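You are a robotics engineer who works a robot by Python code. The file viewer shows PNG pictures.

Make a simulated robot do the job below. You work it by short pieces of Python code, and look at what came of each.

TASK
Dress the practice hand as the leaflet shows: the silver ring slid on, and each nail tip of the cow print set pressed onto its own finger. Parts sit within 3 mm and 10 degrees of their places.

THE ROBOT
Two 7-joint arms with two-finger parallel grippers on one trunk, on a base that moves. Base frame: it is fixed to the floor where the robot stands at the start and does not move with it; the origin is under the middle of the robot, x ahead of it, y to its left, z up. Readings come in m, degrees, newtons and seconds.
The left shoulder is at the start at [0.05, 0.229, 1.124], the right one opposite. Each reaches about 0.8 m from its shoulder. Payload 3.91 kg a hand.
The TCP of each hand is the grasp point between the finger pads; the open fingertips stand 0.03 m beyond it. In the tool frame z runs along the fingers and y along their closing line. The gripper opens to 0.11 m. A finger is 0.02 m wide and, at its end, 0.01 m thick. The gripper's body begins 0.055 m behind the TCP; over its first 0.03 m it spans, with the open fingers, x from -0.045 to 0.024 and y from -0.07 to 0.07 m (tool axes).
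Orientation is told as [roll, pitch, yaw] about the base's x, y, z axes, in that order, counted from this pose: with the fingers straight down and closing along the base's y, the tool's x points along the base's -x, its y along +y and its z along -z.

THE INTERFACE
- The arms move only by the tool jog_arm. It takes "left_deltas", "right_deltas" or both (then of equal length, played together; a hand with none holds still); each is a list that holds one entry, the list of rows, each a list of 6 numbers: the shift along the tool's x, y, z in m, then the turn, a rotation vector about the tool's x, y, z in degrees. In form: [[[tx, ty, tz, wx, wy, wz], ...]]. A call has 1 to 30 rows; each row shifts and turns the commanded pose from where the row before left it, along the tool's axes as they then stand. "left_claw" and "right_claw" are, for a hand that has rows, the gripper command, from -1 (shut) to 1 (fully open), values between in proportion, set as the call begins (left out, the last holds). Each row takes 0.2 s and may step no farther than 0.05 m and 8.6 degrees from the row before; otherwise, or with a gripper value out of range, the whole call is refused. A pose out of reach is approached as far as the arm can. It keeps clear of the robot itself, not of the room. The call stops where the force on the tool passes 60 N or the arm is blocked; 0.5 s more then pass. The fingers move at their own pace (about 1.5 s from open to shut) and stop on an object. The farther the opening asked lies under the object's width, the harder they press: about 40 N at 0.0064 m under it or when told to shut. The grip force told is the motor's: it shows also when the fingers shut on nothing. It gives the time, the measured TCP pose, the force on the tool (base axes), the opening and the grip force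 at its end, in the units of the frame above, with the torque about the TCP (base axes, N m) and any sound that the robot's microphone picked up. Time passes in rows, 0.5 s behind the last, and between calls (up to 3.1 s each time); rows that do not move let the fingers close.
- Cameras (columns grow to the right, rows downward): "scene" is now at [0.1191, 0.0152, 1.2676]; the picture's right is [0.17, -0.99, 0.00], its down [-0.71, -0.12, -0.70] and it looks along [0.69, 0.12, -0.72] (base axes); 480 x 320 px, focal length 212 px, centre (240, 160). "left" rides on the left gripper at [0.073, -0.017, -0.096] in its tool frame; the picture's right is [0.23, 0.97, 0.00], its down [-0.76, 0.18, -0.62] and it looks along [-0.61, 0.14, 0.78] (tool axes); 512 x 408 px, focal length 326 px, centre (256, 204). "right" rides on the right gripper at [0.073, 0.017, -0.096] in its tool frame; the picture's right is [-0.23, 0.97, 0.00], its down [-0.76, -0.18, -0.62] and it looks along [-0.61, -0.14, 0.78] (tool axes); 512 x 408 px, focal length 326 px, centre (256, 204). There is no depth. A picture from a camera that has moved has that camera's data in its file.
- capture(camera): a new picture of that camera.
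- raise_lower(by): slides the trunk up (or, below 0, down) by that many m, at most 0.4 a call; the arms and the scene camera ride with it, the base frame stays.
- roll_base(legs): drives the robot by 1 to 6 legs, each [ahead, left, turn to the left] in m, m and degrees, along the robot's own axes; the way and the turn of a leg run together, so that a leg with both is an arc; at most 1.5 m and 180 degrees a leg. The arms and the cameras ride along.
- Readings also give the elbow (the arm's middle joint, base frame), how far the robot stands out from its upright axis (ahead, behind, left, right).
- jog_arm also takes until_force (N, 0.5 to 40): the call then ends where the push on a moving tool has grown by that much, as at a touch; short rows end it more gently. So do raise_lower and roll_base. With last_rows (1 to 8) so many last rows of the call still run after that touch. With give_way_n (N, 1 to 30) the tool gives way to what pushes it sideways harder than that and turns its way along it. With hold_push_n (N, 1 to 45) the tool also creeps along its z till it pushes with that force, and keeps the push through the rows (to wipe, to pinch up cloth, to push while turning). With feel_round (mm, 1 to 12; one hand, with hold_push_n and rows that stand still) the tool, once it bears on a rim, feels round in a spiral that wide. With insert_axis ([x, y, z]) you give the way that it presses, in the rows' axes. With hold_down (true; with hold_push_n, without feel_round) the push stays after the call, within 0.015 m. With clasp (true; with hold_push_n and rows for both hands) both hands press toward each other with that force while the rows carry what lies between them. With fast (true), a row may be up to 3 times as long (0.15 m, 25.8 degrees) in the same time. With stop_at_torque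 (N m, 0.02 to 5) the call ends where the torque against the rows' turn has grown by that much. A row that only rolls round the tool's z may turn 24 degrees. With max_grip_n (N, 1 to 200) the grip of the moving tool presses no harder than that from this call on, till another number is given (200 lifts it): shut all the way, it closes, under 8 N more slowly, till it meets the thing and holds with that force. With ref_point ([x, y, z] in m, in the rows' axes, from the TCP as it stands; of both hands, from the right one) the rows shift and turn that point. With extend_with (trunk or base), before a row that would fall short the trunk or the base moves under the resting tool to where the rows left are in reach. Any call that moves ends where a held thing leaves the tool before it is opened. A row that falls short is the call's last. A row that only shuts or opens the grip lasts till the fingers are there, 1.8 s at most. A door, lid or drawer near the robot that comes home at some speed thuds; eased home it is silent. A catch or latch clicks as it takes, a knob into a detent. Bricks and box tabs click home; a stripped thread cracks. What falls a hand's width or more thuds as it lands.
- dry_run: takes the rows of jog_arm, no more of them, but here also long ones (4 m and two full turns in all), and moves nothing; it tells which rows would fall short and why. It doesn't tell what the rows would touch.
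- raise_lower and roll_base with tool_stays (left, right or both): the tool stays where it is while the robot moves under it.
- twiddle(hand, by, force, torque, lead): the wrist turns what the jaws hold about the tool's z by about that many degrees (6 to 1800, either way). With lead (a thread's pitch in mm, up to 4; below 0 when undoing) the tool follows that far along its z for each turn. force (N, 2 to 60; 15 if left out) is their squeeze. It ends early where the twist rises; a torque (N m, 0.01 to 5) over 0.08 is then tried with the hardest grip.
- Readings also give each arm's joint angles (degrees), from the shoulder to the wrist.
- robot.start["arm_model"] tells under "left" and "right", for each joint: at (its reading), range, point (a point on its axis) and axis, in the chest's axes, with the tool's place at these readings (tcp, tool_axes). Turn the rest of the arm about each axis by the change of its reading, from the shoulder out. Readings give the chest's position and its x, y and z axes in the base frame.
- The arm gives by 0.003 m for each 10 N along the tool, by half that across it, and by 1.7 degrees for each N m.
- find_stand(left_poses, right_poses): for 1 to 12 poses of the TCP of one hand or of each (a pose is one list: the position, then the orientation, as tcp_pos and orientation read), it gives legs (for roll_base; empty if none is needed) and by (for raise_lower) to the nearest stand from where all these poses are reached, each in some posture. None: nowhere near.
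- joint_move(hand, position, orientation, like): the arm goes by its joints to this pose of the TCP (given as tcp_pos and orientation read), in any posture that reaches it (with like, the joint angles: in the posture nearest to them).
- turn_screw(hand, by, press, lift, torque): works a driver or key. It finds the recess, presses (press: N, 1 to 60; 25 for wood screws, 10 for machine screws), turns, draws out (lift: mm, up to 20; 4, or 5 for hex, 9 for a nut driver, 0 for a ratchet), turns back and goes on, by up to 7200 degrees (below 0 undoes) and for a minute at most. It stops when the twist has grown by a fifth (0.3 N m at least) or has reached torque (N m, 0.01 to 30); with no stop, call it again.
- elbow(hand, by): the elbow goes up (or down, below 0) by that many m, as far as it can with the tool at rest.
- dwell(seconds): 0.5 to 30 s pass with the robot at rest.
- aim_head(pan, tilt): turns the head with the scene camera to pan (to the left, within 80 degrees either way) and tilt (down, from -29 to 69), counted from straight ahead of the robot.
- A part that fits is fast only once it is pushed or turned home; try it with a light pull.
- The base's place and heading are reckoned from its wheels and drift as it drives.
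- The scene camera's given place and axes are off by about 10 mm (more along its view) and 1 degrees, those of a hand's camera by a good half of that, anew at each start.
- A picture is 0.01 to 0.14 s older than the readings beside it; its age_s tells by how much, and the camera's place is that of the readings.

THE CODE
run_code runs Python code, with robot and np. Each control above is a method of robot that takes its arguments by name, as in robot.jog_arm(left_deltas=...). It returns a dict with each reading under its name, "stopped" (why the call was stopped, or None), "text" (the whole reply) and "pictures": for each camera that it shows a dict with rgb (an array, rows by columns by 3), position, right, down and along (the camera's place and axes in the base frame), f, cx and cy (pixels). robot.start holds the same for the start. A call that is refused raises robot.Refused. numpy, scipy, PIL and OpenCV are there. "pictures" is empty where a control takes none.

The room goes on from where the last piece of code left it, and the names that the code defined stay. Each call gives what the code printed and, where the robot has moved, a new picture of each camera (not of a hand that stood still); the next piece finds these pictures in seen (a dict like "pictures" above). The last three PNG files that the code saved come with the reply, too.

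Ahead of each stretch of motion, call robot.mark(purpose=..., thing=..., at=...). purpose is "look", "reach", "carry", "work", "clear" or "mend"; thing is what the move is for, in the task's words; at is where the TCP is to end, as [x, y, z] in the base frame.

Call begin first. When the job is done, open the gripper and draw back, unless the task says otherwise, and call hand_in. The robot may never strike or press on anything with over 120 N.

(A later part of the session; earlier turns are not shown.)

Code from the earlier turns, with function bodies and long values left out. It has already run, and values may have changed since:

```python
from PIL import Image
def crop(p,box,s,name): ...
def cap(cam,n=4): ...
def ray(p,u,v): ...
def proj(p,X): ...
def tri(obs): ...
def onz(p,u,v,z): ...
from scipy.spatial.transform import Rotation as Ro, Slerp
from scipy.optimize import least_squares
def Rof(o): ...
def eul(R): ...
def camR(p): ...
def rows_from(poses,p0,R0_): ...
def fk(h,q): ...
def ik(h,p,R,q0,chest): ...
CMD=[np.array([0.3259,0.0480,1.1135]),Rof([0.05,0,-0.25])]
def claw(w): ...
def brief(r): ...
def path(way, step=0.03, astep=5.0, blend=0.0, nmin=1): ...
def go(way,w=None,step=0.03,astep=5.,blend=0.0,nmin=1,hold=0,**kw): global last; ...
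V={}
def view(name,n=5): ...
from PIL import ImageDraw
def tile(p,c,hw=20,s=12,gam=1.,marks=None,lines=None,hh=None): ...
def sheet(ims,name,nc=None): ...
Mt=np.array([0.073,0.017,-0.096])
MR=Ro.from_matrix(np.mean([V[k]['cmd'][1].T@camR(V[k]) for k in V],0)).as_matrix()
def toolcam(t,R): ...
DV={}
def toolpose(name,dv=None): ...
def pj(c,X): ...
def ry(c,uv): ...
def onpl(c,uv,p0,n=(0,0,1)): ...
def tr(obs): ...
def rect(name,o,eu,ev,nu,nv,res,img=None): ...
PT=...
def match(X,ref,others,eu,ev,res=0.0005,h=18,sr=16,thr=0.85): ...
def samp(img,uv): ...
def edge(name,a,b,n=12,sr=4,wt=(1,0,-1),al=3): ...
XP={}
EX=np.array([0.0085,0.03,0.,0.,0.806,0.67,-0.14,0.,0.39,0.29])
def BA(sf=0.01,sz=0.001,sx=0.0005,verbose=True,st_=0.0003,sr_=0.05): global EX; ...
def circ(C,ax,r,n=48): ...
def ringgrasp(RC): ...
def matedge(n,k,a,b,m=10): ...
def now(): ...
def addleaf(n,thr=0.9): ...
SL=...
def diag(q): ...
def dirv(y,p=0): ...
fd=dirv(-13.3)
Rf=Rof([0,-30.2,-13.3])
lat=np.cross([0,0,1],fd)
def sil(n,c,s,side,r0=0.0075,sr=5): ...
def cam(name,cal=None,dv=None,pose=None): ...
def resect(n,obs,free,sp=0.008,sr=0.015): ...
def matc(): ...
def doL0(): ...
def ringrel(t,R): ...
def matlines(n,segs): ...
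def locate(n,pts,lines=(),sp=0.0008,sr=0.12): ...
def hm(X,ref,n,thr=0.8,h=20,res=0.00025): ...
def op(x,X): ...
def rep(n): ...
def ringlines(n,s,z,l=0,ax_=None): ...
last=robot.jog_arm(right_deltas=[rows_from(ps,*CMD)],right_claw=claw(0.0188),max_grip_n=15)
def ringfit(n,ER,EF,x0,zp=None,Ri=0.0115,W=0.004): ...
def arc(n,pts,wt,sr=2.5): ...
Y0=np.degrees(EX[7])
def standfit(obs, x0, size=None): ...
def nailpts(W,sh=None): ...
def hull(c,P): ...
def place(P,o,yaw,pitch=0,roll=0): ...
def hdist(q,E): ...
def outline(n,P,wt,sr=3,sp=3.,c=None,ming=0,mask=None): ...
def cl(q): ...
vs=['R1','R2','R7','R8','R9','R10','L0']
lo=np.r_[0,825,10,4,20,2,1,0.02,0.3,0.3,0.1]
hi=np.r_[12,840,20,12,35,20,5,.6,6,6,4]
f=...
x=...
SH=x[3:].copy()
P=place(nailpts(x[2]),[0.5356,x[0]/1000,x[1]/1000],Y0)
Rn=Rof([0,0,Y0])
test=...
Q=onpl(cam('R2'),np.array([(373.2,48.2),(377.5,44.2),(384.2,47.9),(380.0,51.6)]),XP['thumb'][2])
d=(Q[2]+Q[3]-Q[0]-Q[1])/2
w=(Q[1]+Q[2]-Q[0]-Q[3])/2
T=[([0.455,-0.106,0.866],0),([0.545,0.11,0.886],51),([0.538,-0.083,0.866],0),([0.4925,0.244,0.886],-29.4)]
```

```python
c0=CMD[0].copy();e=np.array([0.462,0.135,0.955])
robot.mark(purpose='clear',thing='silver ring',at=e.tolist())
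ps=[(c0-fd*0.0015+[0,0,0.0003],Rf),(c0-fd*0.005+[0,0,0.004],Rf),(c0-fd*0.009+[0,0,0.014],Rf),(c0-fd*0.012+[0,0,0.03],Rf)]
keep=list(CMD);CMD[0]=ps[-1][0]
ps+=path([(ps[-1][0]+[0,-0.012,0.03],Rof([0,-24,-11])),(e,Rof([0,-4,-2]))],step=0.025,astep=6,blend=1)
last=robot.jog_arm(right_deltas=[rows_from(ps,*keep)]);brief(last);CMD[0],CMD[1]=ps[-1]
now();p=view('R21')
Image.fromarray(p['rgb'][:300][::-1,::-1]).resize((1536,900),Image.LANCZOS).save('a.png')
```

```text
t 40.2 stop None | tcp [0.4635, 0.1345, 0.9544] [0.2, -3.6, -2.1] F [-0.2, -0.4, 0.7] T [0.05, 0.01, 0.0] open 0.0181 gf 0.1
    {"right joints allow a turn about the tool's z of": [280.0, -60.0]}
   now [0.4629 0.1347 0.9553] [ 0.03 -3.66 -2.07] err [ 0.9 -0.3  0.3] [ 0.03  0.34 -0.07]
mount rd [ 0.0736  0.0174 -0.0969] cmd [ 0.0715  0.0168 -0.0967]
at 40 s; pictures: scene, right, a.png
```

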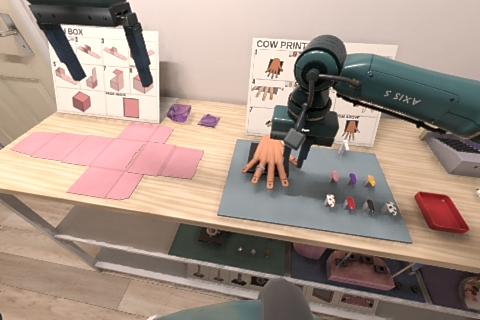

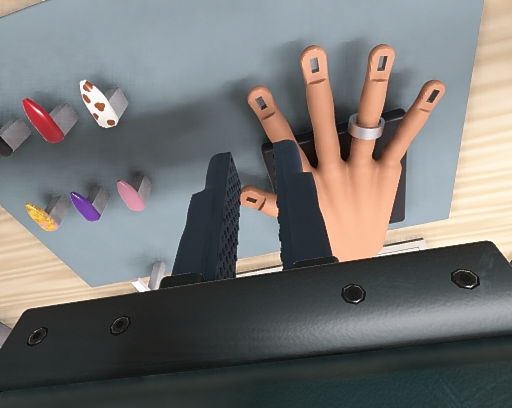

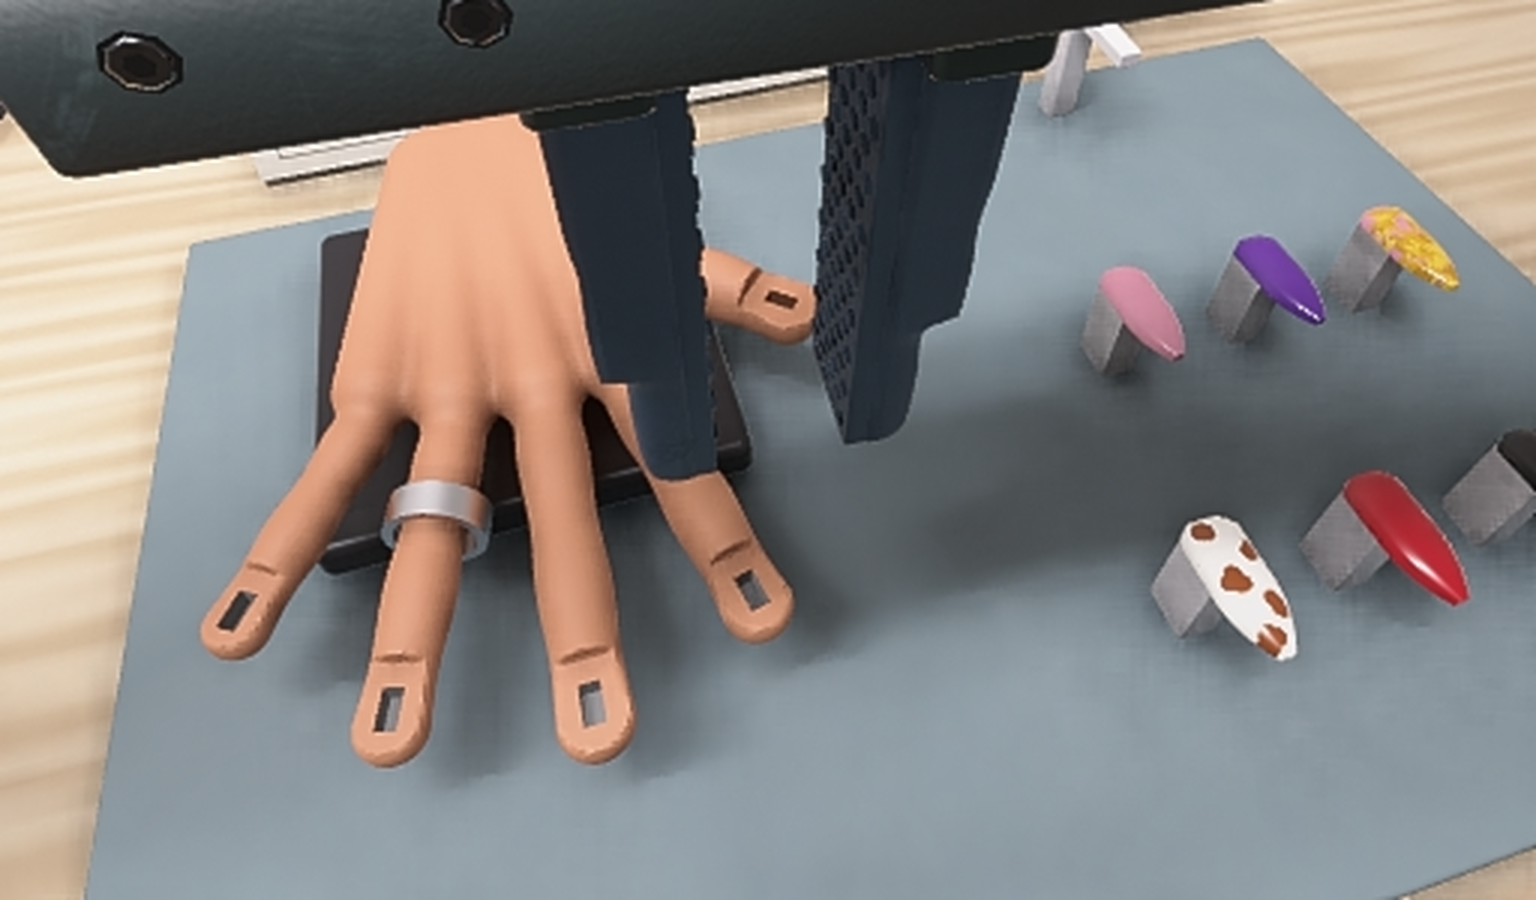

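```python
PT['mid']=dict(R7=diag(SL['mid']['R7']));PT['pky']=dict(R7=diag(SL['pky']['R7']))
for n in ['R21','R10']:
    for k in ['idx','mid','rng','pky']:
        if n=='R10' and k=='rng': PT[k][n]=(245.5,156.9);continue
        X=onpl(cam('R7'),PT[k]['R7'],XP[k][2]);m=hm(X,'R7',n,thr=0.7)
        if m: PT[k][n]=m[0][1]
m=hm(XP['thumb'],'R2','R21',h=28);PT['thumb']['R21']=m[0][1]
matedge('R21','left',(481,8),(451,210),12);matedge('R21','far',(443,219),(412,225),3);matedge('R21','far',(97,286),(128,280),3);matedge('R21','right',(56,247),(86,281),3)
BA(sf=3,st_=0.0006,sr_=0.12);print({k:XP[k] for k in ['thumb','idx','mid','rng','pky']})
Y0=np.degrees(EX[7]);ex_=dirv(Y0);ey_=np.cross([0,0,1],ex_);ZM=EX[4];F=doL0()
AX0=XP['rng']+[0,0,-0.0032]+lat*0.0001
sheet([tile(V['R21'],(367,127),24,12,0.8,lines=ringlines('R21',s,z)) for s,z in [(41.2,-1.55),(42.2,-1.55)]],'a.png')
YAW=dict(thumb=48+Y0,idx=14+Y0,mid=Y0,rng=Y0-14,pky=Y0-30)
def slotview(n,k,hw=0.016,res=0.0001):
    d=dirv(YAW[k]);l=np.cross([0,0,1],d);N=int(2*hw/res);im=Image.fromarray(rect(n,XP[k]+hw*l+2*hw*d,-l,-d,N,int(1.5*N),res)[0]);dr=ImageDraw.Draw(im)
    dr.rectangle([N/2-.0022/res,N-.0042/res,N/2+.0022/res,N+.0042/res],outline=(0,255,0));dr.line([(N/2,0),(N/2,N-50)],fill=(0,255,0));dr.line([(N/2-90,N-83),(N/2+90,N-83)],fill=(0,255,0));return im
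sheet([slotview(n,k) for n in ['R21'] for k in YAW]+[slotview('R2','thumb')]+[slotview('R7',k) for k in list(YAW)[1:]],'b.png',5)
```

```text
R0 rms 0.22 dv [-1.14 -1.67 -0.18] [-0.02  0.03 -0.26] []
R1 rms 0.27 dv [0.38 0.53 0.48] [ 0.08 -0.12  0.12] [('ringF', array([ 0.8, -0.4]))]
R10 rms 0.05 dv [-0.36  0.28 -0.41] [ 0.06 -0.01 -0.05] []
R2 rms 0.08 dv [-0.23  0.09  0.32] [-0.   -0.   -0.01] []
R21 rms 0.07 dv [0.25 0.18 0.03] [ 0.06 -0.09 -0.05] []
R3 rms 0.08 dv [-0.22 -0.1   0.44] [ 0.06 -0.01 -0.03] []
R4 rms 0.08 dv [0.32 0.11 0.61] [-0.03  0.01  0.05] []
R5 rms 0.05 dv [ 0.08 -0.39 -0.76] [-0.04  0.01 -0.05] []
R7 rms 0.1 dv [-0.25 -0.3  -0.05] [-0.06  0.04  0.04] []
R8 rms 0.05 dv [ 0.05 -0.37  0.03] [-0.04  0.03  0.02] []
fing [ 0.1 -0.2 -0.1 -0.1  0.   0.2 -0.1 -0.3  0.1 -0.2  0.   0.4  0.1 -0.1 -0.4 -0.  -0.1  0.1  0.2 -0.   0.2 -0.1 -0.   0.1  0.1  0.1 -0.2  0.1]
cost 30.4 t [ 6.45  1.58 -7.45] +- [0.65 0.23 0.87] r [ 0.01 -0.09 -0.08] [0.09 0.08 0.05] f 325.7 0.9 
EX [ 0.0095  0.0296  0.0007 -0.0002  0.8073  0.6767 -0.144   0.0116  0.39    0.2953]
{'thumb': array([0.5448, 0.1103, 0.8569]), 'idx': array([0.4676, 0.1387, 0.857 ]), 'mid': array([0.4535, 0.1749, 0.8572]), 'rng': array([0.463 , 0.2134, 0.8573]), 'pky': array([0.4923, 0.2441, 0.8573])}
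[-0.0053 -0.0009  0.0013 -0.0007  0.0038 -0.007   0.0002] [-0.1 -0.  -0.   0.  -0.5  0.2  0.3 -0.2  0.2  0.2  0.1 -0.  -0.1  0.1 -0.1 -0.2  0.   0.  -0.   0.   0.1 -0.  -0.   0.  -0.2 -0.   0.  -0.   0.1
 -0.1  0. ]
at 40 s; pictures: a.png, b.png
```

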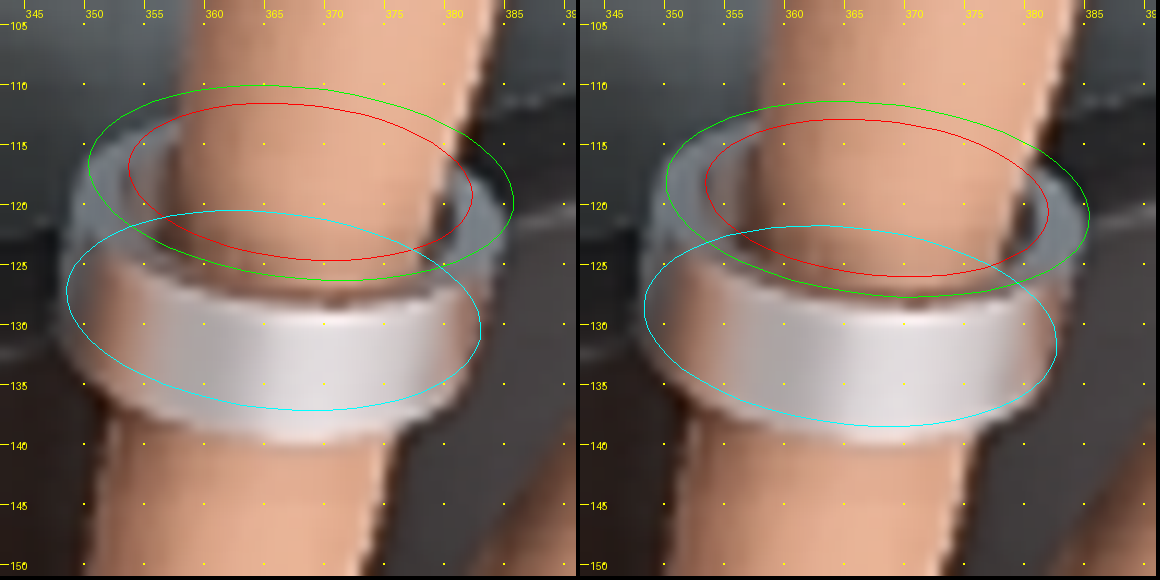

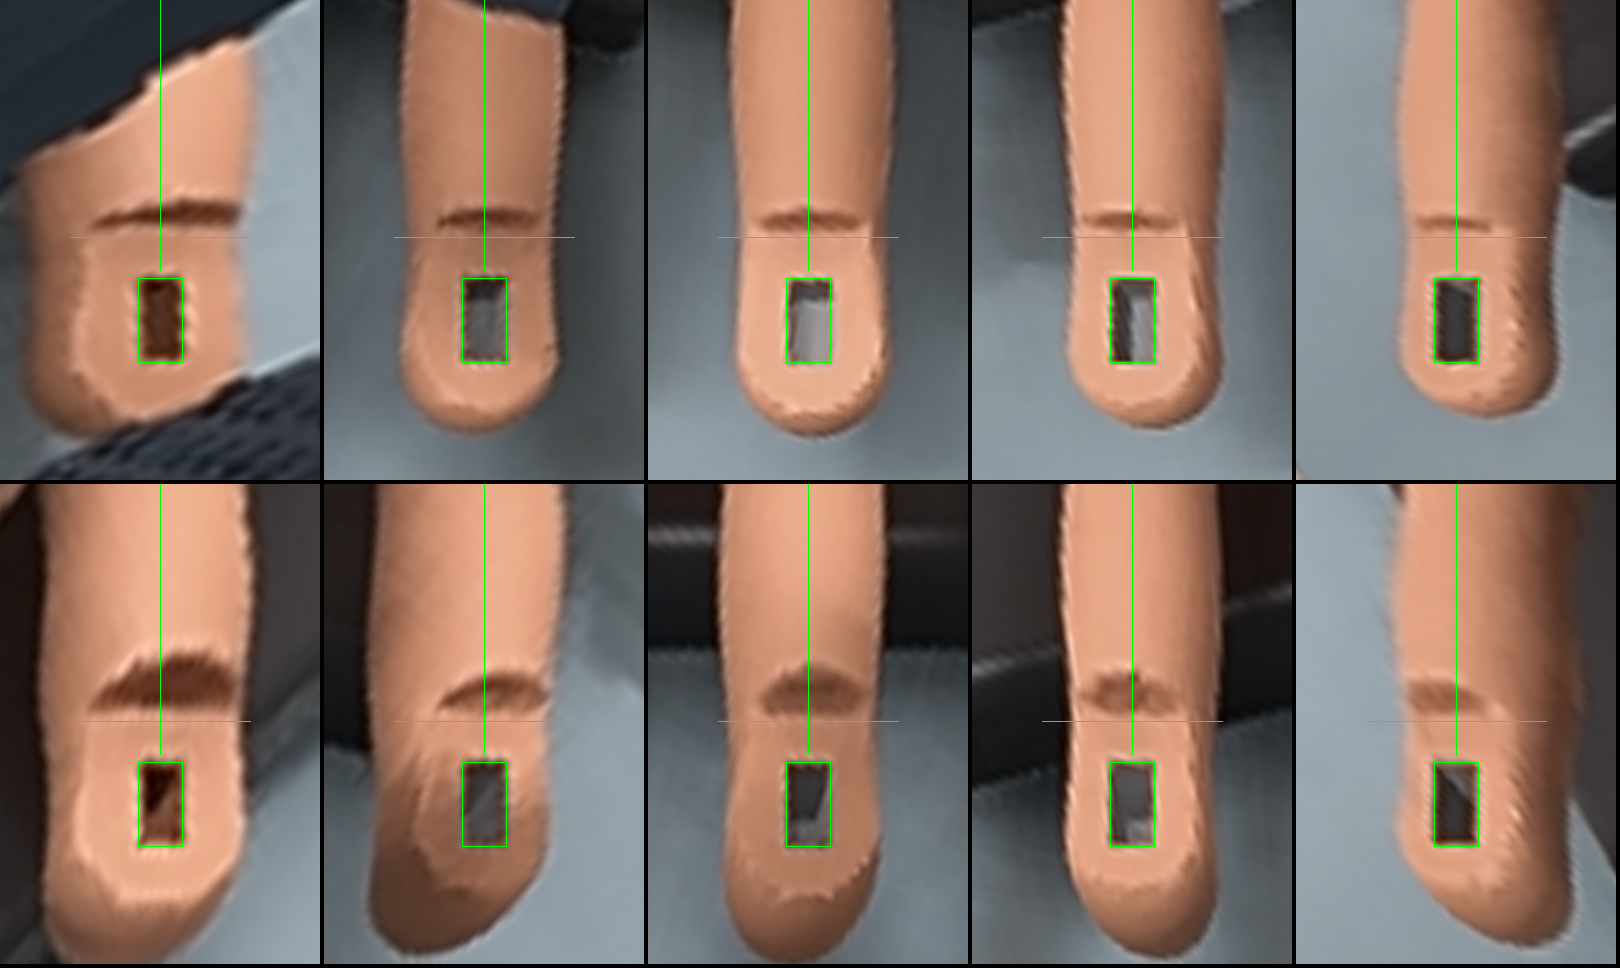

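```python
Rn=Rof([0,0,Y0]);e=np.array([0.455,-0.068,0.915])
robot.mark(purpose='reach',thing='black cow print nail tip',at=e.tolist())
go([(e,Rn)],w=0.034,step=0.03)
now();p=view('N1')
Image.fromarray(p['rgb'][:300][::-1,::-1]).resize((1536,900),Image.LANCZOS).save('a.png')
```

```text
t 42.3 stop None | tcp [0.4545, -0.0678, 0.9146] [0.1, 0.1, 0.7] F [0.4, -0.2, 0.6] T [-0.01, 0.0, 0.0] open 0.0345 gf 0.0
    {"right joints allow a turn about the tool's z of": [300.0, -40.0]}
   cmd [ 0.455 -0.068  0.915] [0.   0.   0.66]
   now [ 0.4546 -0.07    0.9129] [-0.01  0.06  0.78] err [-0.4 -2.  -2.1] [-0.01  0.06  0.12]
mount rd [ 0.073   0.0149 -0.0942] cmd [ 0.0733  0.0149 -0.094 ]
at 42 s; pictures: scene, right, a.png
```

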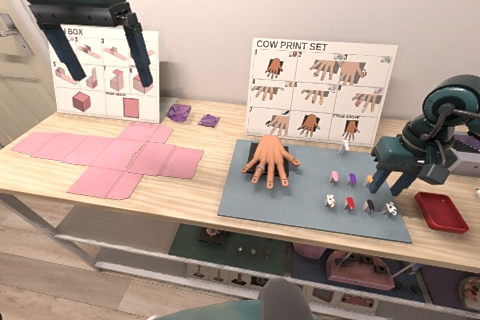

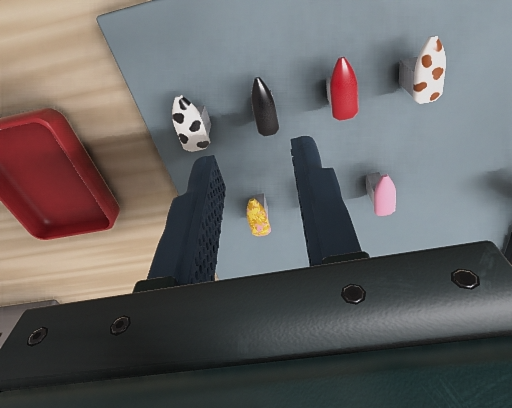

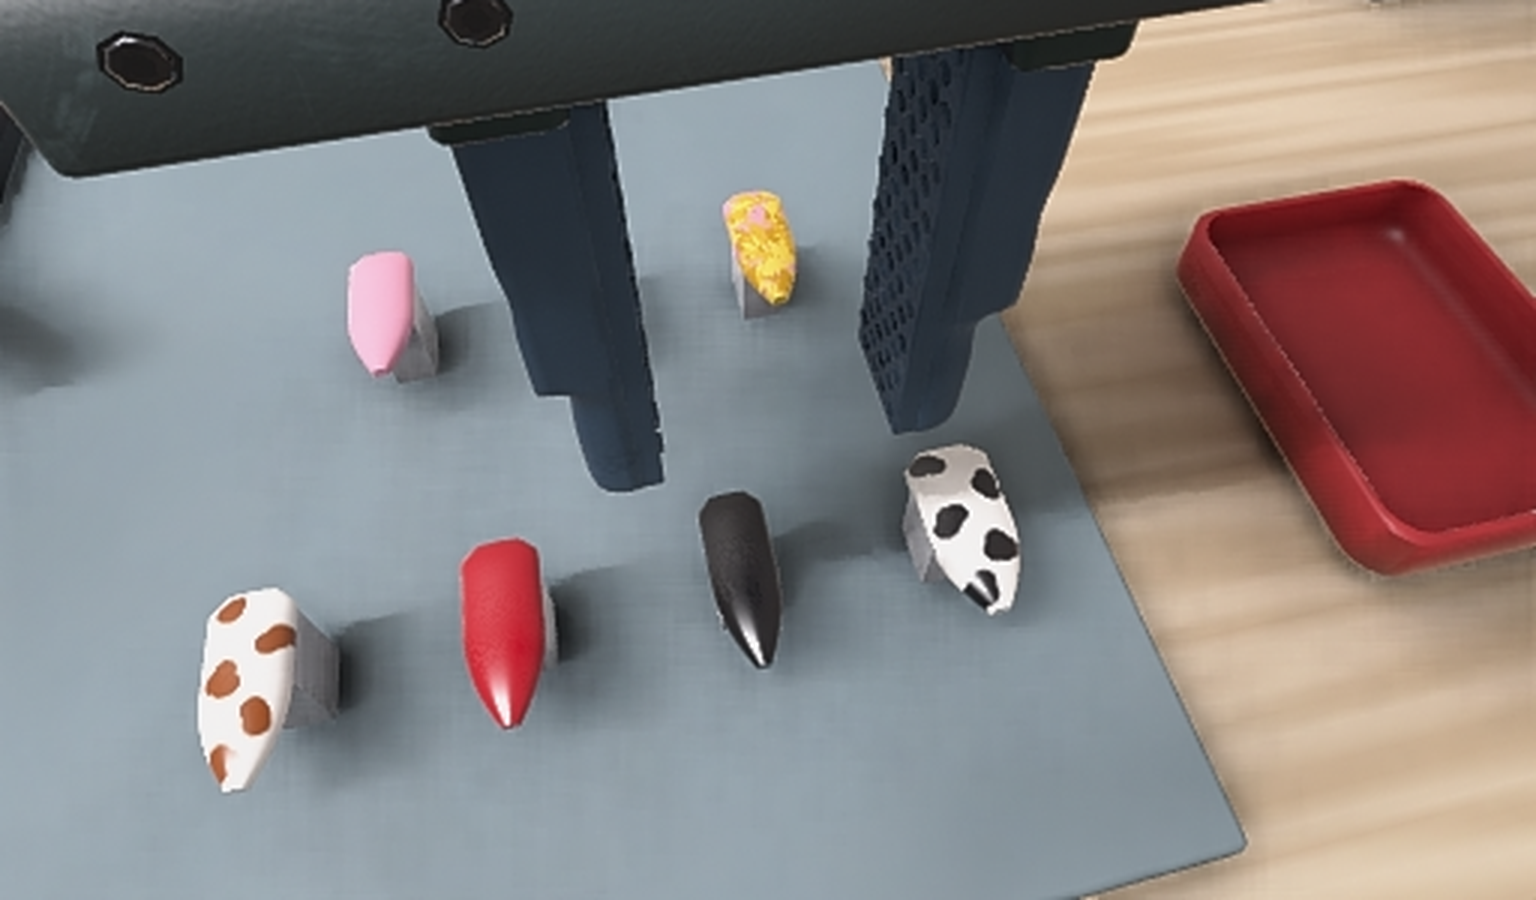

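```python
old={n:toolpose(n) for n in DV}
def toolpose(name,dv=None):
    p=V[name]
    if 'base' not in p:
        R=Ro.from_matrix(camR(p)).as_matrix()@MR.T;t=p['position']-R@Mt
        if 'tcp' in p: t=(t+p['tcp'])/2;R=Ro.from_matrix([R,Rof(p['ori'])]).mean().as_matrix()
        p['base']=(t,R)
    t,R=p['base'];d=DV.get(name,np.zeros(6)) if dv is None else dv
    return t+d[:3],Ro.from_rotvec(d[3:]).as_matrix()@R
for n,(t,R) in old.items():
    t0,R0_=toolpose(n,np.zeros(6));DV[n]=np.r_[t-t0,Ro.from_matrix(R@R0_.T).as_rotvec()]
sp_={'sB1':((195.3,126.3),['R0','R1']),'sB2':((178.7,118.3),['R0','R1']),'sB3':((203,144.7),['R0','R1']),'sB4':((183.3,139),['R0','R1']),
'sR1':((438,73.7),['R1','R21','R7']),'sR2':((426.7,61.3),['R1','R21']),'sR3':((434.7,96.7),['R1','R21','R7']),'sR4':((420,87),['R1','R21']),'sY':((259.7,228),['R2','R3','R1'])}
for k,(uv,oth) in sp_.items():
    X=onpl(cam('N1'),uv,0.841);PT[k]=match(X,'N1',oth,[1,0,0],[0,1,0],res=0.00025,h=15,sr=16,thr=0.8);print(k,list(PT[k]))
    if len(PT[k])<2: del PT[k]
matedge('N1','right',(101,24),(174,188),12)
BA(sf=3,st_=0.0006,sr_=0.1);print({k:XP[k] for k in sp_ if k in PT})
Y0=np.degrees(EX[7]);ex_=dirv(Y0);ey_=np.cross([0,0,1],ex_);ZM=EX[4]
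sheet([tile(V['N1'],c,26,10,hh=38) for c in [(192,123),(265,106),(424,70)]]+[tile(V['N1'],c,26,10,hh=28) for c in [(258,215),(382,194)]]+[tile(V['R21'],(104,104),26,10,hh=28)],'a.png',3)
```

```text
sB1 ['N1', 'R0', 'R1']
sB2 ['N1', 'R0', 'R1']
sB3 ['N1', 'R0', 'R1']
sB4 ['N1', 'R0', 'R1']
sR1 ['N1', 'R1', 'R21', 'R7']
sR2 ['N1', 'R1']
sR3 ['N1', 'R1']
sR4 ['N1', 'R1']
sY ['N1', 'R2', 'R3', 'R1']
N1 rms 0.04 dv [0.55 0.15 0.67] [0.02 0.   0.02] []
R0 rms 0.17 dv [-2.01 -2.03 -0.16] [-0.01  0.03 -0.27] []
R1 rms 0.21 dv [0.12 0.51 0.49] [ 0.05 -0.04  0.1 ] [('ringF', array([ 0.9, -0.5]))]
R10 rms 0.06 dv [-0.44 -0.06 -0.42] [ 0.04 -0.01 -0.04] []
R2 rms 0.08 dv [ 0.01  0.05 -0.37] [ 0.01  0.01 -0.05] []
R21 rms 0.09 dv [-0.1   0.11  0.34] [ 0.01 -0.05 -0.05] []
R3 rms 0.08 dv [-0.28 -0.23  0.28] [ 0.02 -0.01 -0.05] []
R4 rms 0.08 dv [0.14 0.1  0.18] [-0.01  0.04  0.04] []
R5 rms 0.05 dv [-0.   -0.25 -0.48] [-0.01  0.    0.  ] []
R7 rms 0.09 dv [ 0.33 -0.06  0.37] [-0.09 -0.05  0.02] []
R8 rms 0.08 dv [-0.28 -0.27 -0.38] [-0.    0.01  0.01] []
fing [ 0.2 -0.1 -0.  -0.1  0.   0.2 -0.1 -0.3  0.1 -0.2  0.   0.4  0.  -0.1 -0.4 -0.  -0.2  0.1  0.2 -0.   0.2 -0.  -0.   0.   0.   0.1 -0.1  0.1]
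cost 31.9 t [ 6.77  1.73 -7.68] +- [0.59 0.21 0.8 ] r [-0.02 -0.14 -0.07] [0.08 0.07 0.05] f 325.4 0.7 
EX [ 0.0095  0.0293  0.0008  0.0001  0.807   0.6762 -0.1448  0.011   0.39    0.2953]
{'sB1': array([ 0.4475, -0.1033,  0.8429]), 'sB2': array([ 0.441 , -0.1111,  0.8424]), 'sB3': array([ 0.4599, -0.1027,  0.8427]), 'sB4': array([ 0.4542, -0.1133,  0.8417]), 'sR1': array([0.4468, 0.0303, 0.8424]), 'sR2': array([0.4396, 0.0245, 0.8411]), 'sR3': array([0.4596, 0.0304, 0.8416]), 'sR4': array([0.4527, 0.0224, 0.8408]), 'sY': array([ 0.5338, -0.0835,  0.8426])}
at 42 s; pictures: a.png
```

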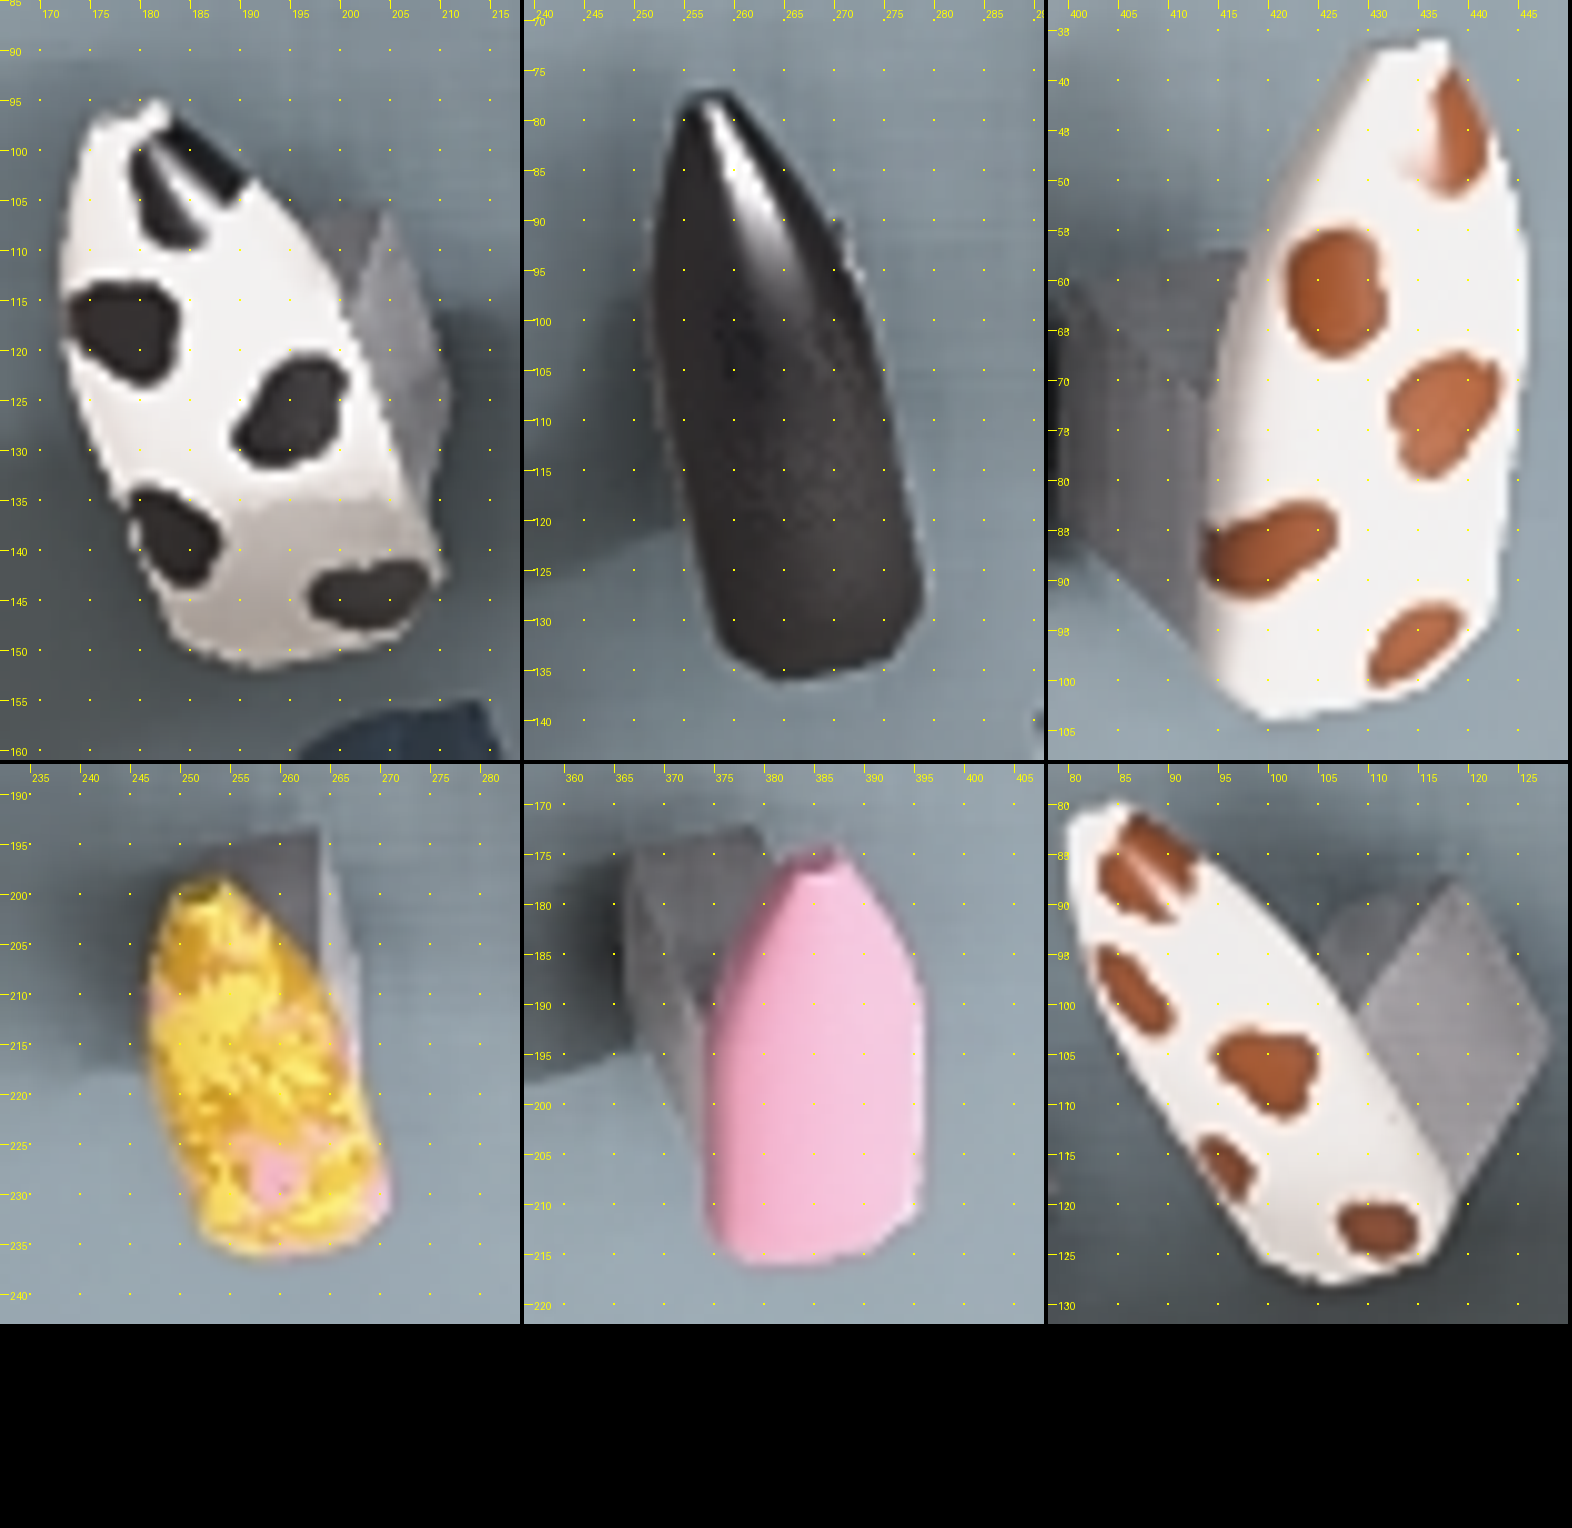

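```python
F=doL0()
pts=hm(XP['idx'],'R7','R9')+hm(XP['pky'],'R7','R9');locate('R9',pts,matlines('R9',[('left',(394,8),(406,190)),('far',(400,200),(362,209)),('far',(108,272),(135,266))]))
NL={'cowB':[456.5,-106.9,18.],'black':[456.,-62.5,12.5],'cowBr':[455.,28.,15.5],'yel':[536.5,-83.5,15.],'pink':[535.3,6.7,14.]}
NV={'cowB':['N1','R0','R1'],'black':['N1','R0','R1'],'cowBr':['N1','R21','R7','R8','R1'],'yel':['N1','R2','R3','R21','R7'],'pink':['N1','R2','R7','R21','R9','R10','L0']}
WT={'cowB':(.33,.33,.33),'black':(-.33,-.33,-.33),'cowBr':(.33,.33,.33),'yel':(.8,.2,-.7),'pink':(1,-.5,0)}
ZN=837.;ks=list(NL);SH=np.array([7.,25.5,8.,2.,0.25,2.7,1.8,1.5])
def shp(W,sh): sh=np.array(sh);sh[6]*=W/14;return sh
x=np.r_[ZN,SH[1:],np.concatenate([NL[k] for k in ks])];S0_=SH.copy()
def Pk(x,i): v=x[8+3*i:11+3*i];return place(nailpts(v[2],shp(v[2],np.r_[7,x[1:8]])),np.r_[v[:2],x[0]]/1000,Y0)
lo=np.r_[830,20,2,1,.02,.3,.3,.1,[-1e3]*15];hi=np.r_[842,35,20,5,.6,6,6,4,[1e3]*15]
for it in range(2):
    E={(k,n):outline(n,Pk(x,i),WT[k],ming=8,sr=2.5) for i,k in enumerate(ks) for n in NV[k]};CS={n:cam(n) for k in ks for n in NV[k]}
    def f(x):
        r=[]
        for i,k in enumerate(ks):
            P=Pk(x,i);r+=[hdist(pj(CS[n],P),E[k,n])/0.3 for n in NV[k]]
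        return np.concatenate(r+[(x[1:8]-S0_[1:])/np.array([3,3,1,.2,2,2,1])])
    s=least_squares(f,x,loss='soft_l1',bounds=(lo,hi),max_nfev=25);x=s.x;print(x.round(2),np.sqrt((s.fun**2).mean())*.3)
ZN=x[0]/1000;SH=np.r_[7,x[1:8]]
for i,k in enumerate(ks): NL[k]=x[8+3*i:11+3*i].copy()
def nailW(k): return place(nailpts(NL[k][2],shp(NL[k][2],SH)),np.r_[NL[k][:2]/1000,ZN],Y0)
def standlines(n,k,dx=0):
    o=np.r_[NL[k][:2]/1000,ZM]+dx*ex_;B=[o+a*.007*ex_+b*.005*ey_ for a,b in [(-1,-1),(-1,1),(1,1),(1,-1)]];L=[]
    for b in B: L+=[b,b+[0,0,0.012],b]
    return pj(cam(n),np.array(L+[B[0]]))
sheet([tile(V[n],pj(cam(n),nailW(k).mean(0)-[0,0,.008]),34,6,hh=38,lines=[cl(hull(cam(n),nailW(k))),standlines(n,k)]) for k,n in [('cowB','N1'),('black','N1'),('cowBr','N1'),('cowBr','R21'),('cowBr','R7'),('cowBr','R8'),('yel','N1'),('yel','R2'),('yel','R3'),('pink','N1'),('pink','R21'),('pink','R10')]],'a.png',4)
```

```text
[-0.0061 -0.0001  0.0012 -0.0025  0.003  -0.007   0.0003] [-0.1 -0.1 -0.   0.1 -0.5  0.2  0.3 -0.4  0.2  0.2  0.1  0.  -0.   0.1 -0.2 -0.2  0.1  0.  -0.   0.   0.1 -0.  -0.   0.  -0.2 -0.   0.  -0.1  0.1
 -0.1  0. ]
loc [ 0.06  0.47 -0.49] [ 0.05 -0.05 -0.  ] [-0.  -0.3  0.   0.1 -0.   0.   0.  -0.   0.1  0.  -0.1 -0.1  0.  -0.  -0.1 -0.1]
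[ 837.81   25.86    9.61    1.98    0.24    2.5     1.08    4.    456.59 -107.46   17.49  456.02  -62.38   12.18  455.26   27.72   14.81  536.42
  -83.6    14.42  535.48    6.7    13.74] 0.4527743007626668
[ 837.81   25.77   10.      2.06    0.22    2.64    1.07    4.    456.52 -107.62   16.96  455.98  -62.37   12.13  455.24   27.72   14.57  536.3
  -83.65   14.05  535.39    6.74   13.51] 0.4652423191692168
at 42 s; pictures: a.png
```

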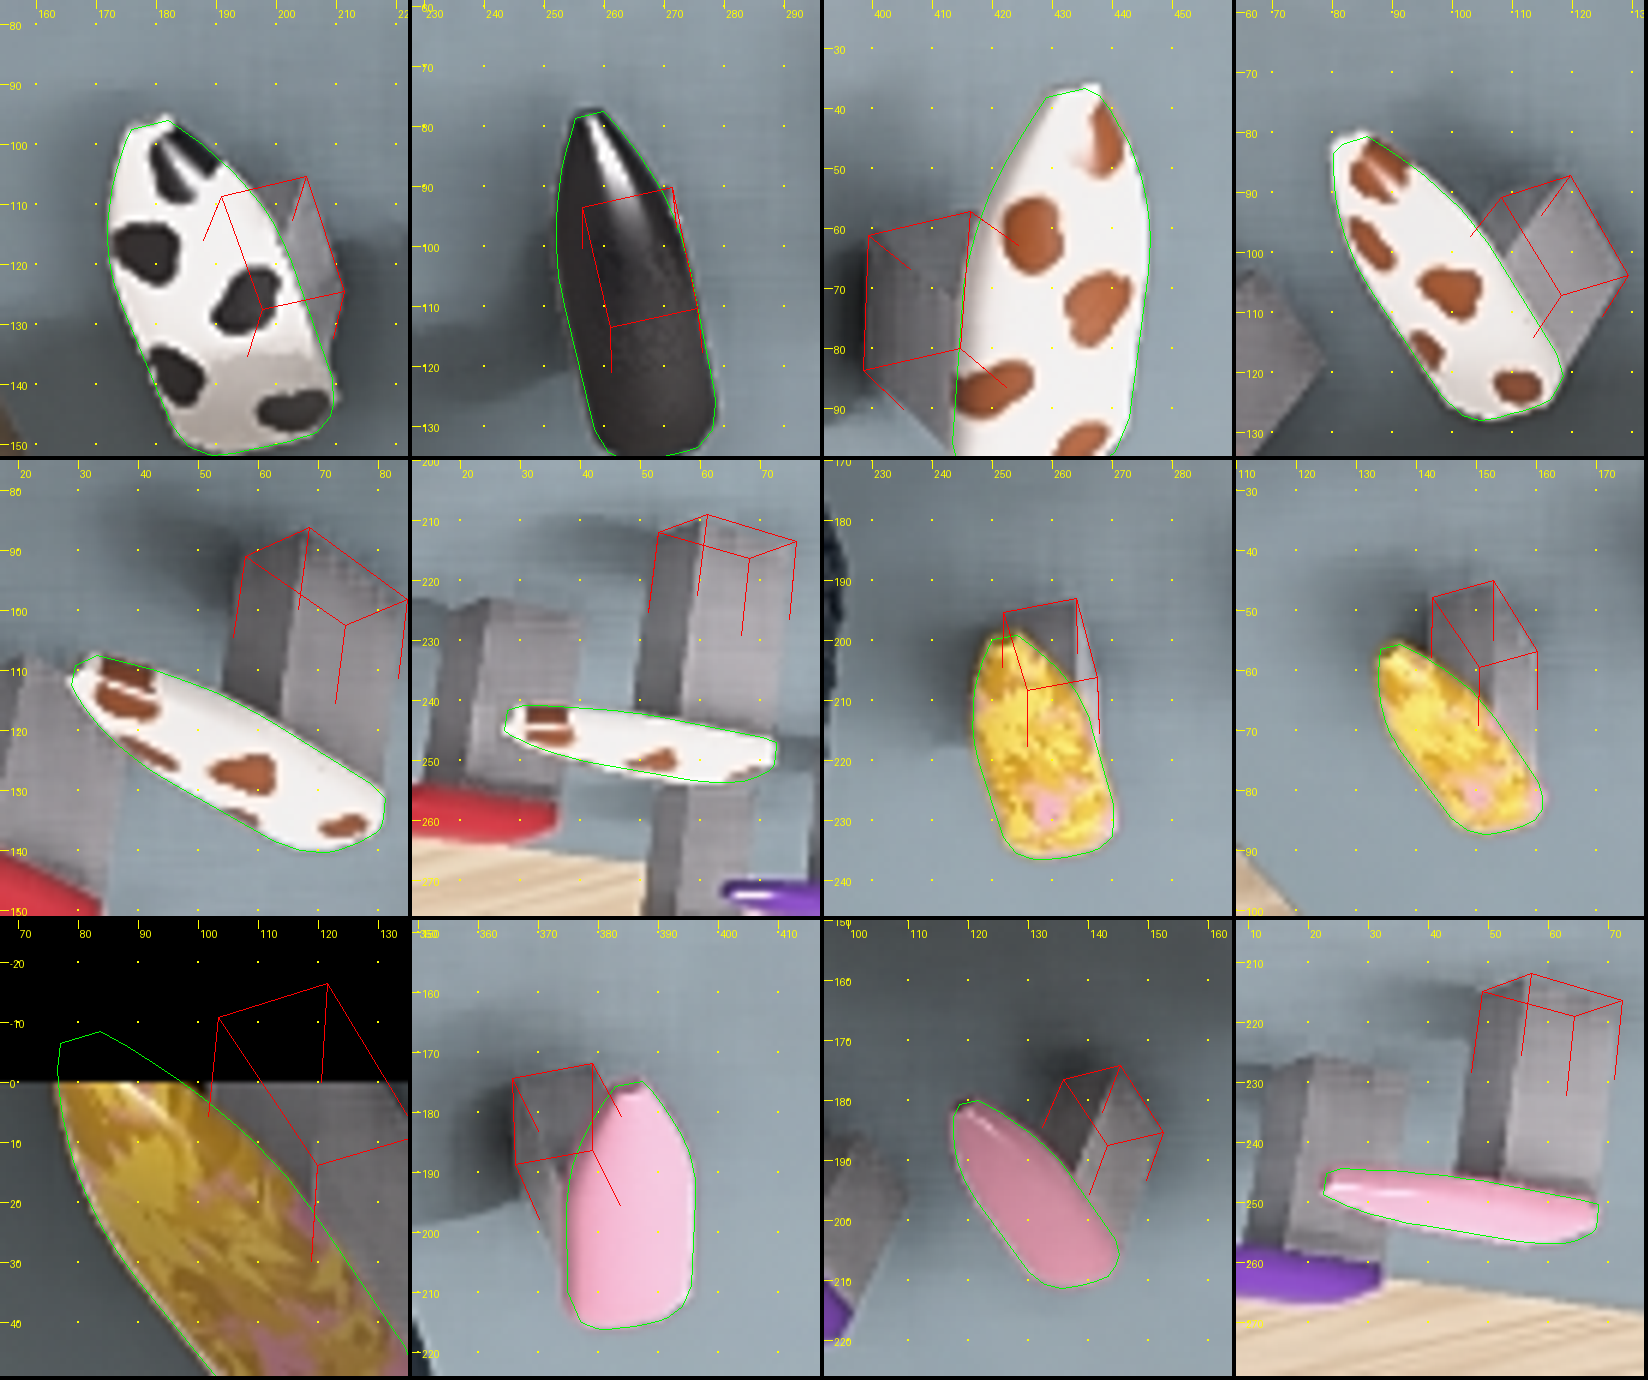

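```python
SH[0]+=0.8;SH[1]-=0.8;SH[2]-=0.8;SH[6]=1.4;ZN=0.8376
for k in NL: NL[k][0]-=0.8
NL['cowB'][1:]=[-107.35,17.4];NL['cowBr'][2]=14.9;NL['yel'][2]=14.5;NL['pink'][2]=13.8
TZ=EX[1]
def graspP(k): return np.r_[NL[k][:2]/1000,ZN+0.0004+TZ]
G=graspP('cowB');print(G)
robot.mark(purpose='reach',thing='black cow print nail tip',at=G.tolist())
go([(G+[0,0.003,0.025],Rn),(G+[0,0,0.009],Rn)],w=0.028,step=0.015,blend=1)
now();p=view('N2')
def nailobs(n,keys,sr=3):
    out=[]
    for k in keys:
        P=nailW(k);E=outline(n,P,WT[k],ming=10,sr=sr,mask=fingermask(n))
        if len(E)>4: out.append((P,E))
    return out
def fingermask(n,m=2.5):
    c=cam('tool');w=V[n]['open']/2+0.0006;Hs=[]
    for sg in (-1,1):
        Hs.append(pj(c,np.array([[a*hx,sg*(w+b),z] for a in (-1,1) for z,hx,th in ((TZ,.0098,.0105),(0.008,.011,.012)) for b in (0,th)])))
        Hs.append(pj(c,np.array([[a*hx,sg*(w+b),z] for a in (-1,1) for z,hx,th in ((0.009,.011,.016),(-0.04,.015,.022)) for b in (0,th)])))
    return lambda p: all(hdist(h,np.array([p]))[0]>m for h in Hs) and p[1]<308-p[0]*0.145
def locate2(n,pts,sil=(),lines=(),sp=0.0008,sr=0.08):
    def f(x):
        c=cam(n,dv=x);r=[(pj(c,X)-uv)/0.25 for X,uv in pts]
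        r+=[hdist(pj(c,P),E)/0.8 for P,E in sil]
        for P,d,uv in lines:
            nn=np.cross(P-c['o'],d);nn/=np.linalg.norm(nn);r.append(ry(c,uv)@nn*326/0.4)
        return np.concatenate(r+[x[:3]/sp,x[3:]/np.radians(sr)])
    s=least_squares(f,DV.get(n,np.zeros(6)),x_scale=1e-3,loss='soft_l1');DV[n]=s.x;sd=np.sqrt(np.diag(np.linalg.inv(s.jac.T@s.jac)))
    print('loc',(s.x[:3]*1000).round(2),np.degrees(s.x[3:]).round(2),'sd',(sd[:3]*1000).round(2),'pts',(s.fun[:2*len(pts)]*.25).round(1),'n',[len(E) for P,E in sil]);return toolpose(n)
def spots(n,keys): return sum([hm(onpl(cam('N1'),PT[k]['N1'],XP[k][2]),'N1',n,thr=0.88,h=15) for k in keys],[])
n='N2';pts=spots(n,list(sp_));locate2(n,pts)
t,R=locate2(n,pts,nailobs(n,list(NL)),matlines(n,[('right',(105,15),(165,150))]));print('to go',((G-t)*1000).round(2),eul(R))
sheet([tile(V[n],(250,150),60,8,0.8,lines=[cl(hull(cam(n),nailW('cowB')))])],'a.png')
```

```text
[ 0.4557 -0.1074  0.8673]
t 43.8 stop None | tcp [0.4557, -0.1094, 0.8755] [-0.1, 0.2, 0.5] F [0.7, 0.3, -0.1] T [-0.02, -0.01, 0.03] open 0.0285 gf 0.1
    {"right joints allow a turn about the tool's z of": [310.0, -30.0]}
   cmd [ 0.4557 -0.1074  0.8763] [0.   0.   0.66]
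   now [ 0.4541 -0.1085  0.8758] [-0.1   0.22  0.43] err [-1.7 -1.2 -0.4] [-0.1   0.22 -0.23]
mount rd [ 0.0746  0.018  -0.0964] cmd [ 0.0742  0.0163 -0.0958]
loc [-0.25 -0.21 -0.09] [-0.  0.  0.] sd [0.37 0.16 0.73] pts [-0. -0.] n []
loc [-0.24 -0.05 -0.06] [-0.01  0.01  0.04] sd [0.12 0.07 0.18] pts [-0.3  0. ] n [37, 56, 31]
to go [ 1.09  1.66 -8.35] [-0.1116  0.2193  0.5023]
at 44 s; pictures: scene, right, a.png
```

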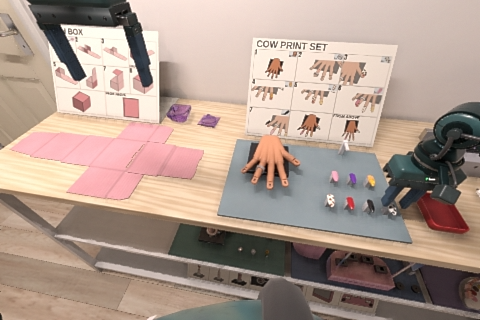

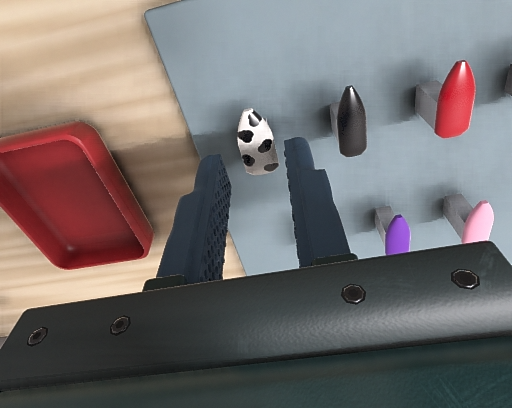

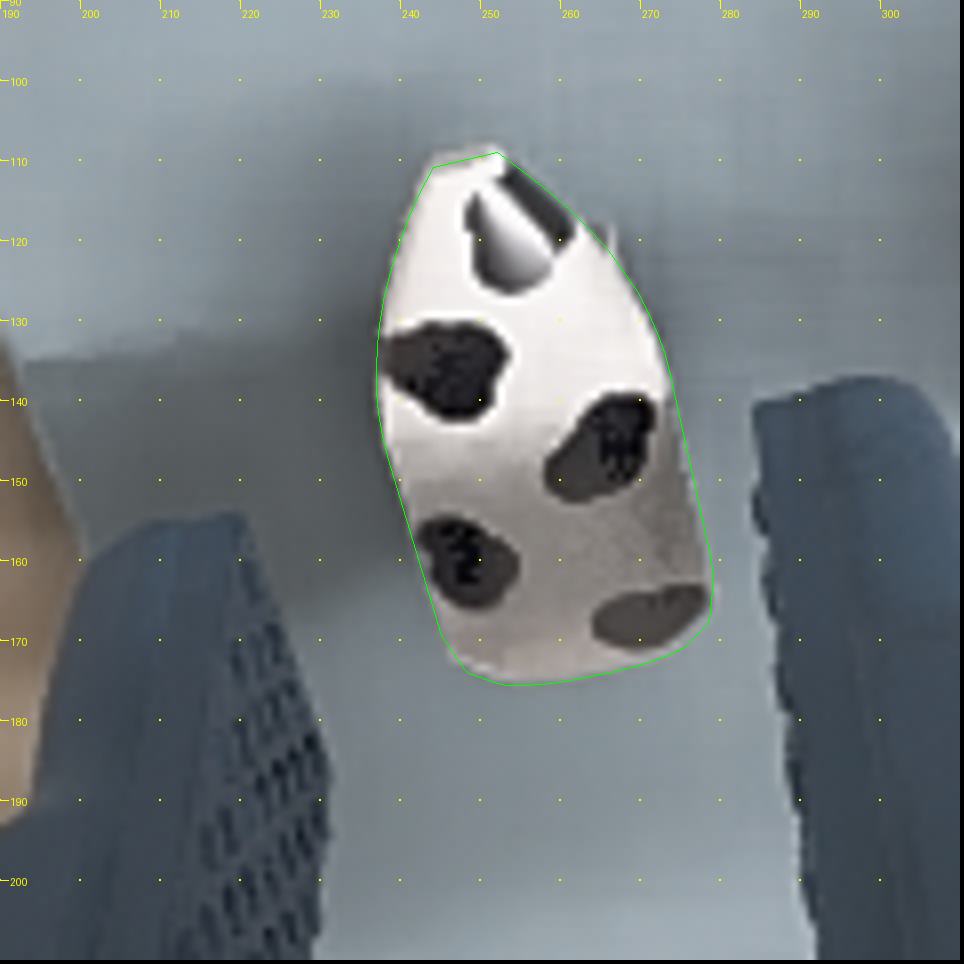

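```python
WT['red']=(.7,-.7,-.3);WT['pur']=(.2,-1,.6);NL['red']=np.array([454.8,-17.3,13.8]);NL['pur']=np.array([535.05,-38.4,13.5])
def fitnail(k,views):
    for it in range(2):
        E={n:outline(n,nailW(k),WT[k],ming=8,mask=fingermask(n)) for n in views}
        def f(v):
            NL[k]=v.copy();P=nailW(k);return np.concatenate([hdist(pj(cam(n),P),E[n])/0.3 for n in views])
        s=least_squares(f,NL[k],loss='soft_l1');NL[k]=s.x
    print(k,s.x,np.sqrt((s.fun**2).mean())*.3)
fitnail('red',['N1','R21','N2']);fitnail('pur',['R2','R21','R7','N2'])
go([(CMD[0]+(G-t),Rn)],step=0.005)
n='N3';view(n);locate2(n,[],nailobs(n,list(NL)))
t,R=locate2(n,[],nailobs(n,list(NL)),matlines(n,[('right',(145,25),(192,160))]));print('to go',((G-t)*1000).round(2),eul(R))
sheet([tile(V[n],(250,150),60,8,0.8,lines=[cl(hull(cam(n),nailW('cowB')))])],'a.png')
```

```text
red [454.6125 -17.4274  13.6753] 0.3633450095624369
pur [534.8028 -38.4735  13.0271] 0.23506760505977764
t 44.7 stop None | tcp [0.4554, -0.1085, 0.8679] [-0.1, 0.2, 0.5] F [0.3, -1.0, 0.5] T [0.01, -0.01, -0.03] open 0.0285 gf 0.1
    {"right joints allow a turn about the tool's z of": [310.0, -30.0]}
   cmd [ 0.4568 -0.1057  0.8679] [0.   0.   0.66]
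mount rd [ 0.0721  0.0179 -0.0962] cmd [ 0.0731  0.0154 -0.0964]
loc [ 0.04 -0.01  0.04] [-0.03  0.06 -0.  ] sd [0.12 0.06 0.16] pts [] n [37, 59, 25, 67, 23]
loc [ 0.04 -0.01  0.09] [-0.04  0.07  0.01] sd [0.12 0.07 0.12] pts [] n [37, 59, 25, 67, 22]
to go [-0.27  0.66 -0.87] [-0.0916  0.2024  0.4905]
at 45 s; pictures: scene, right, a.png
```

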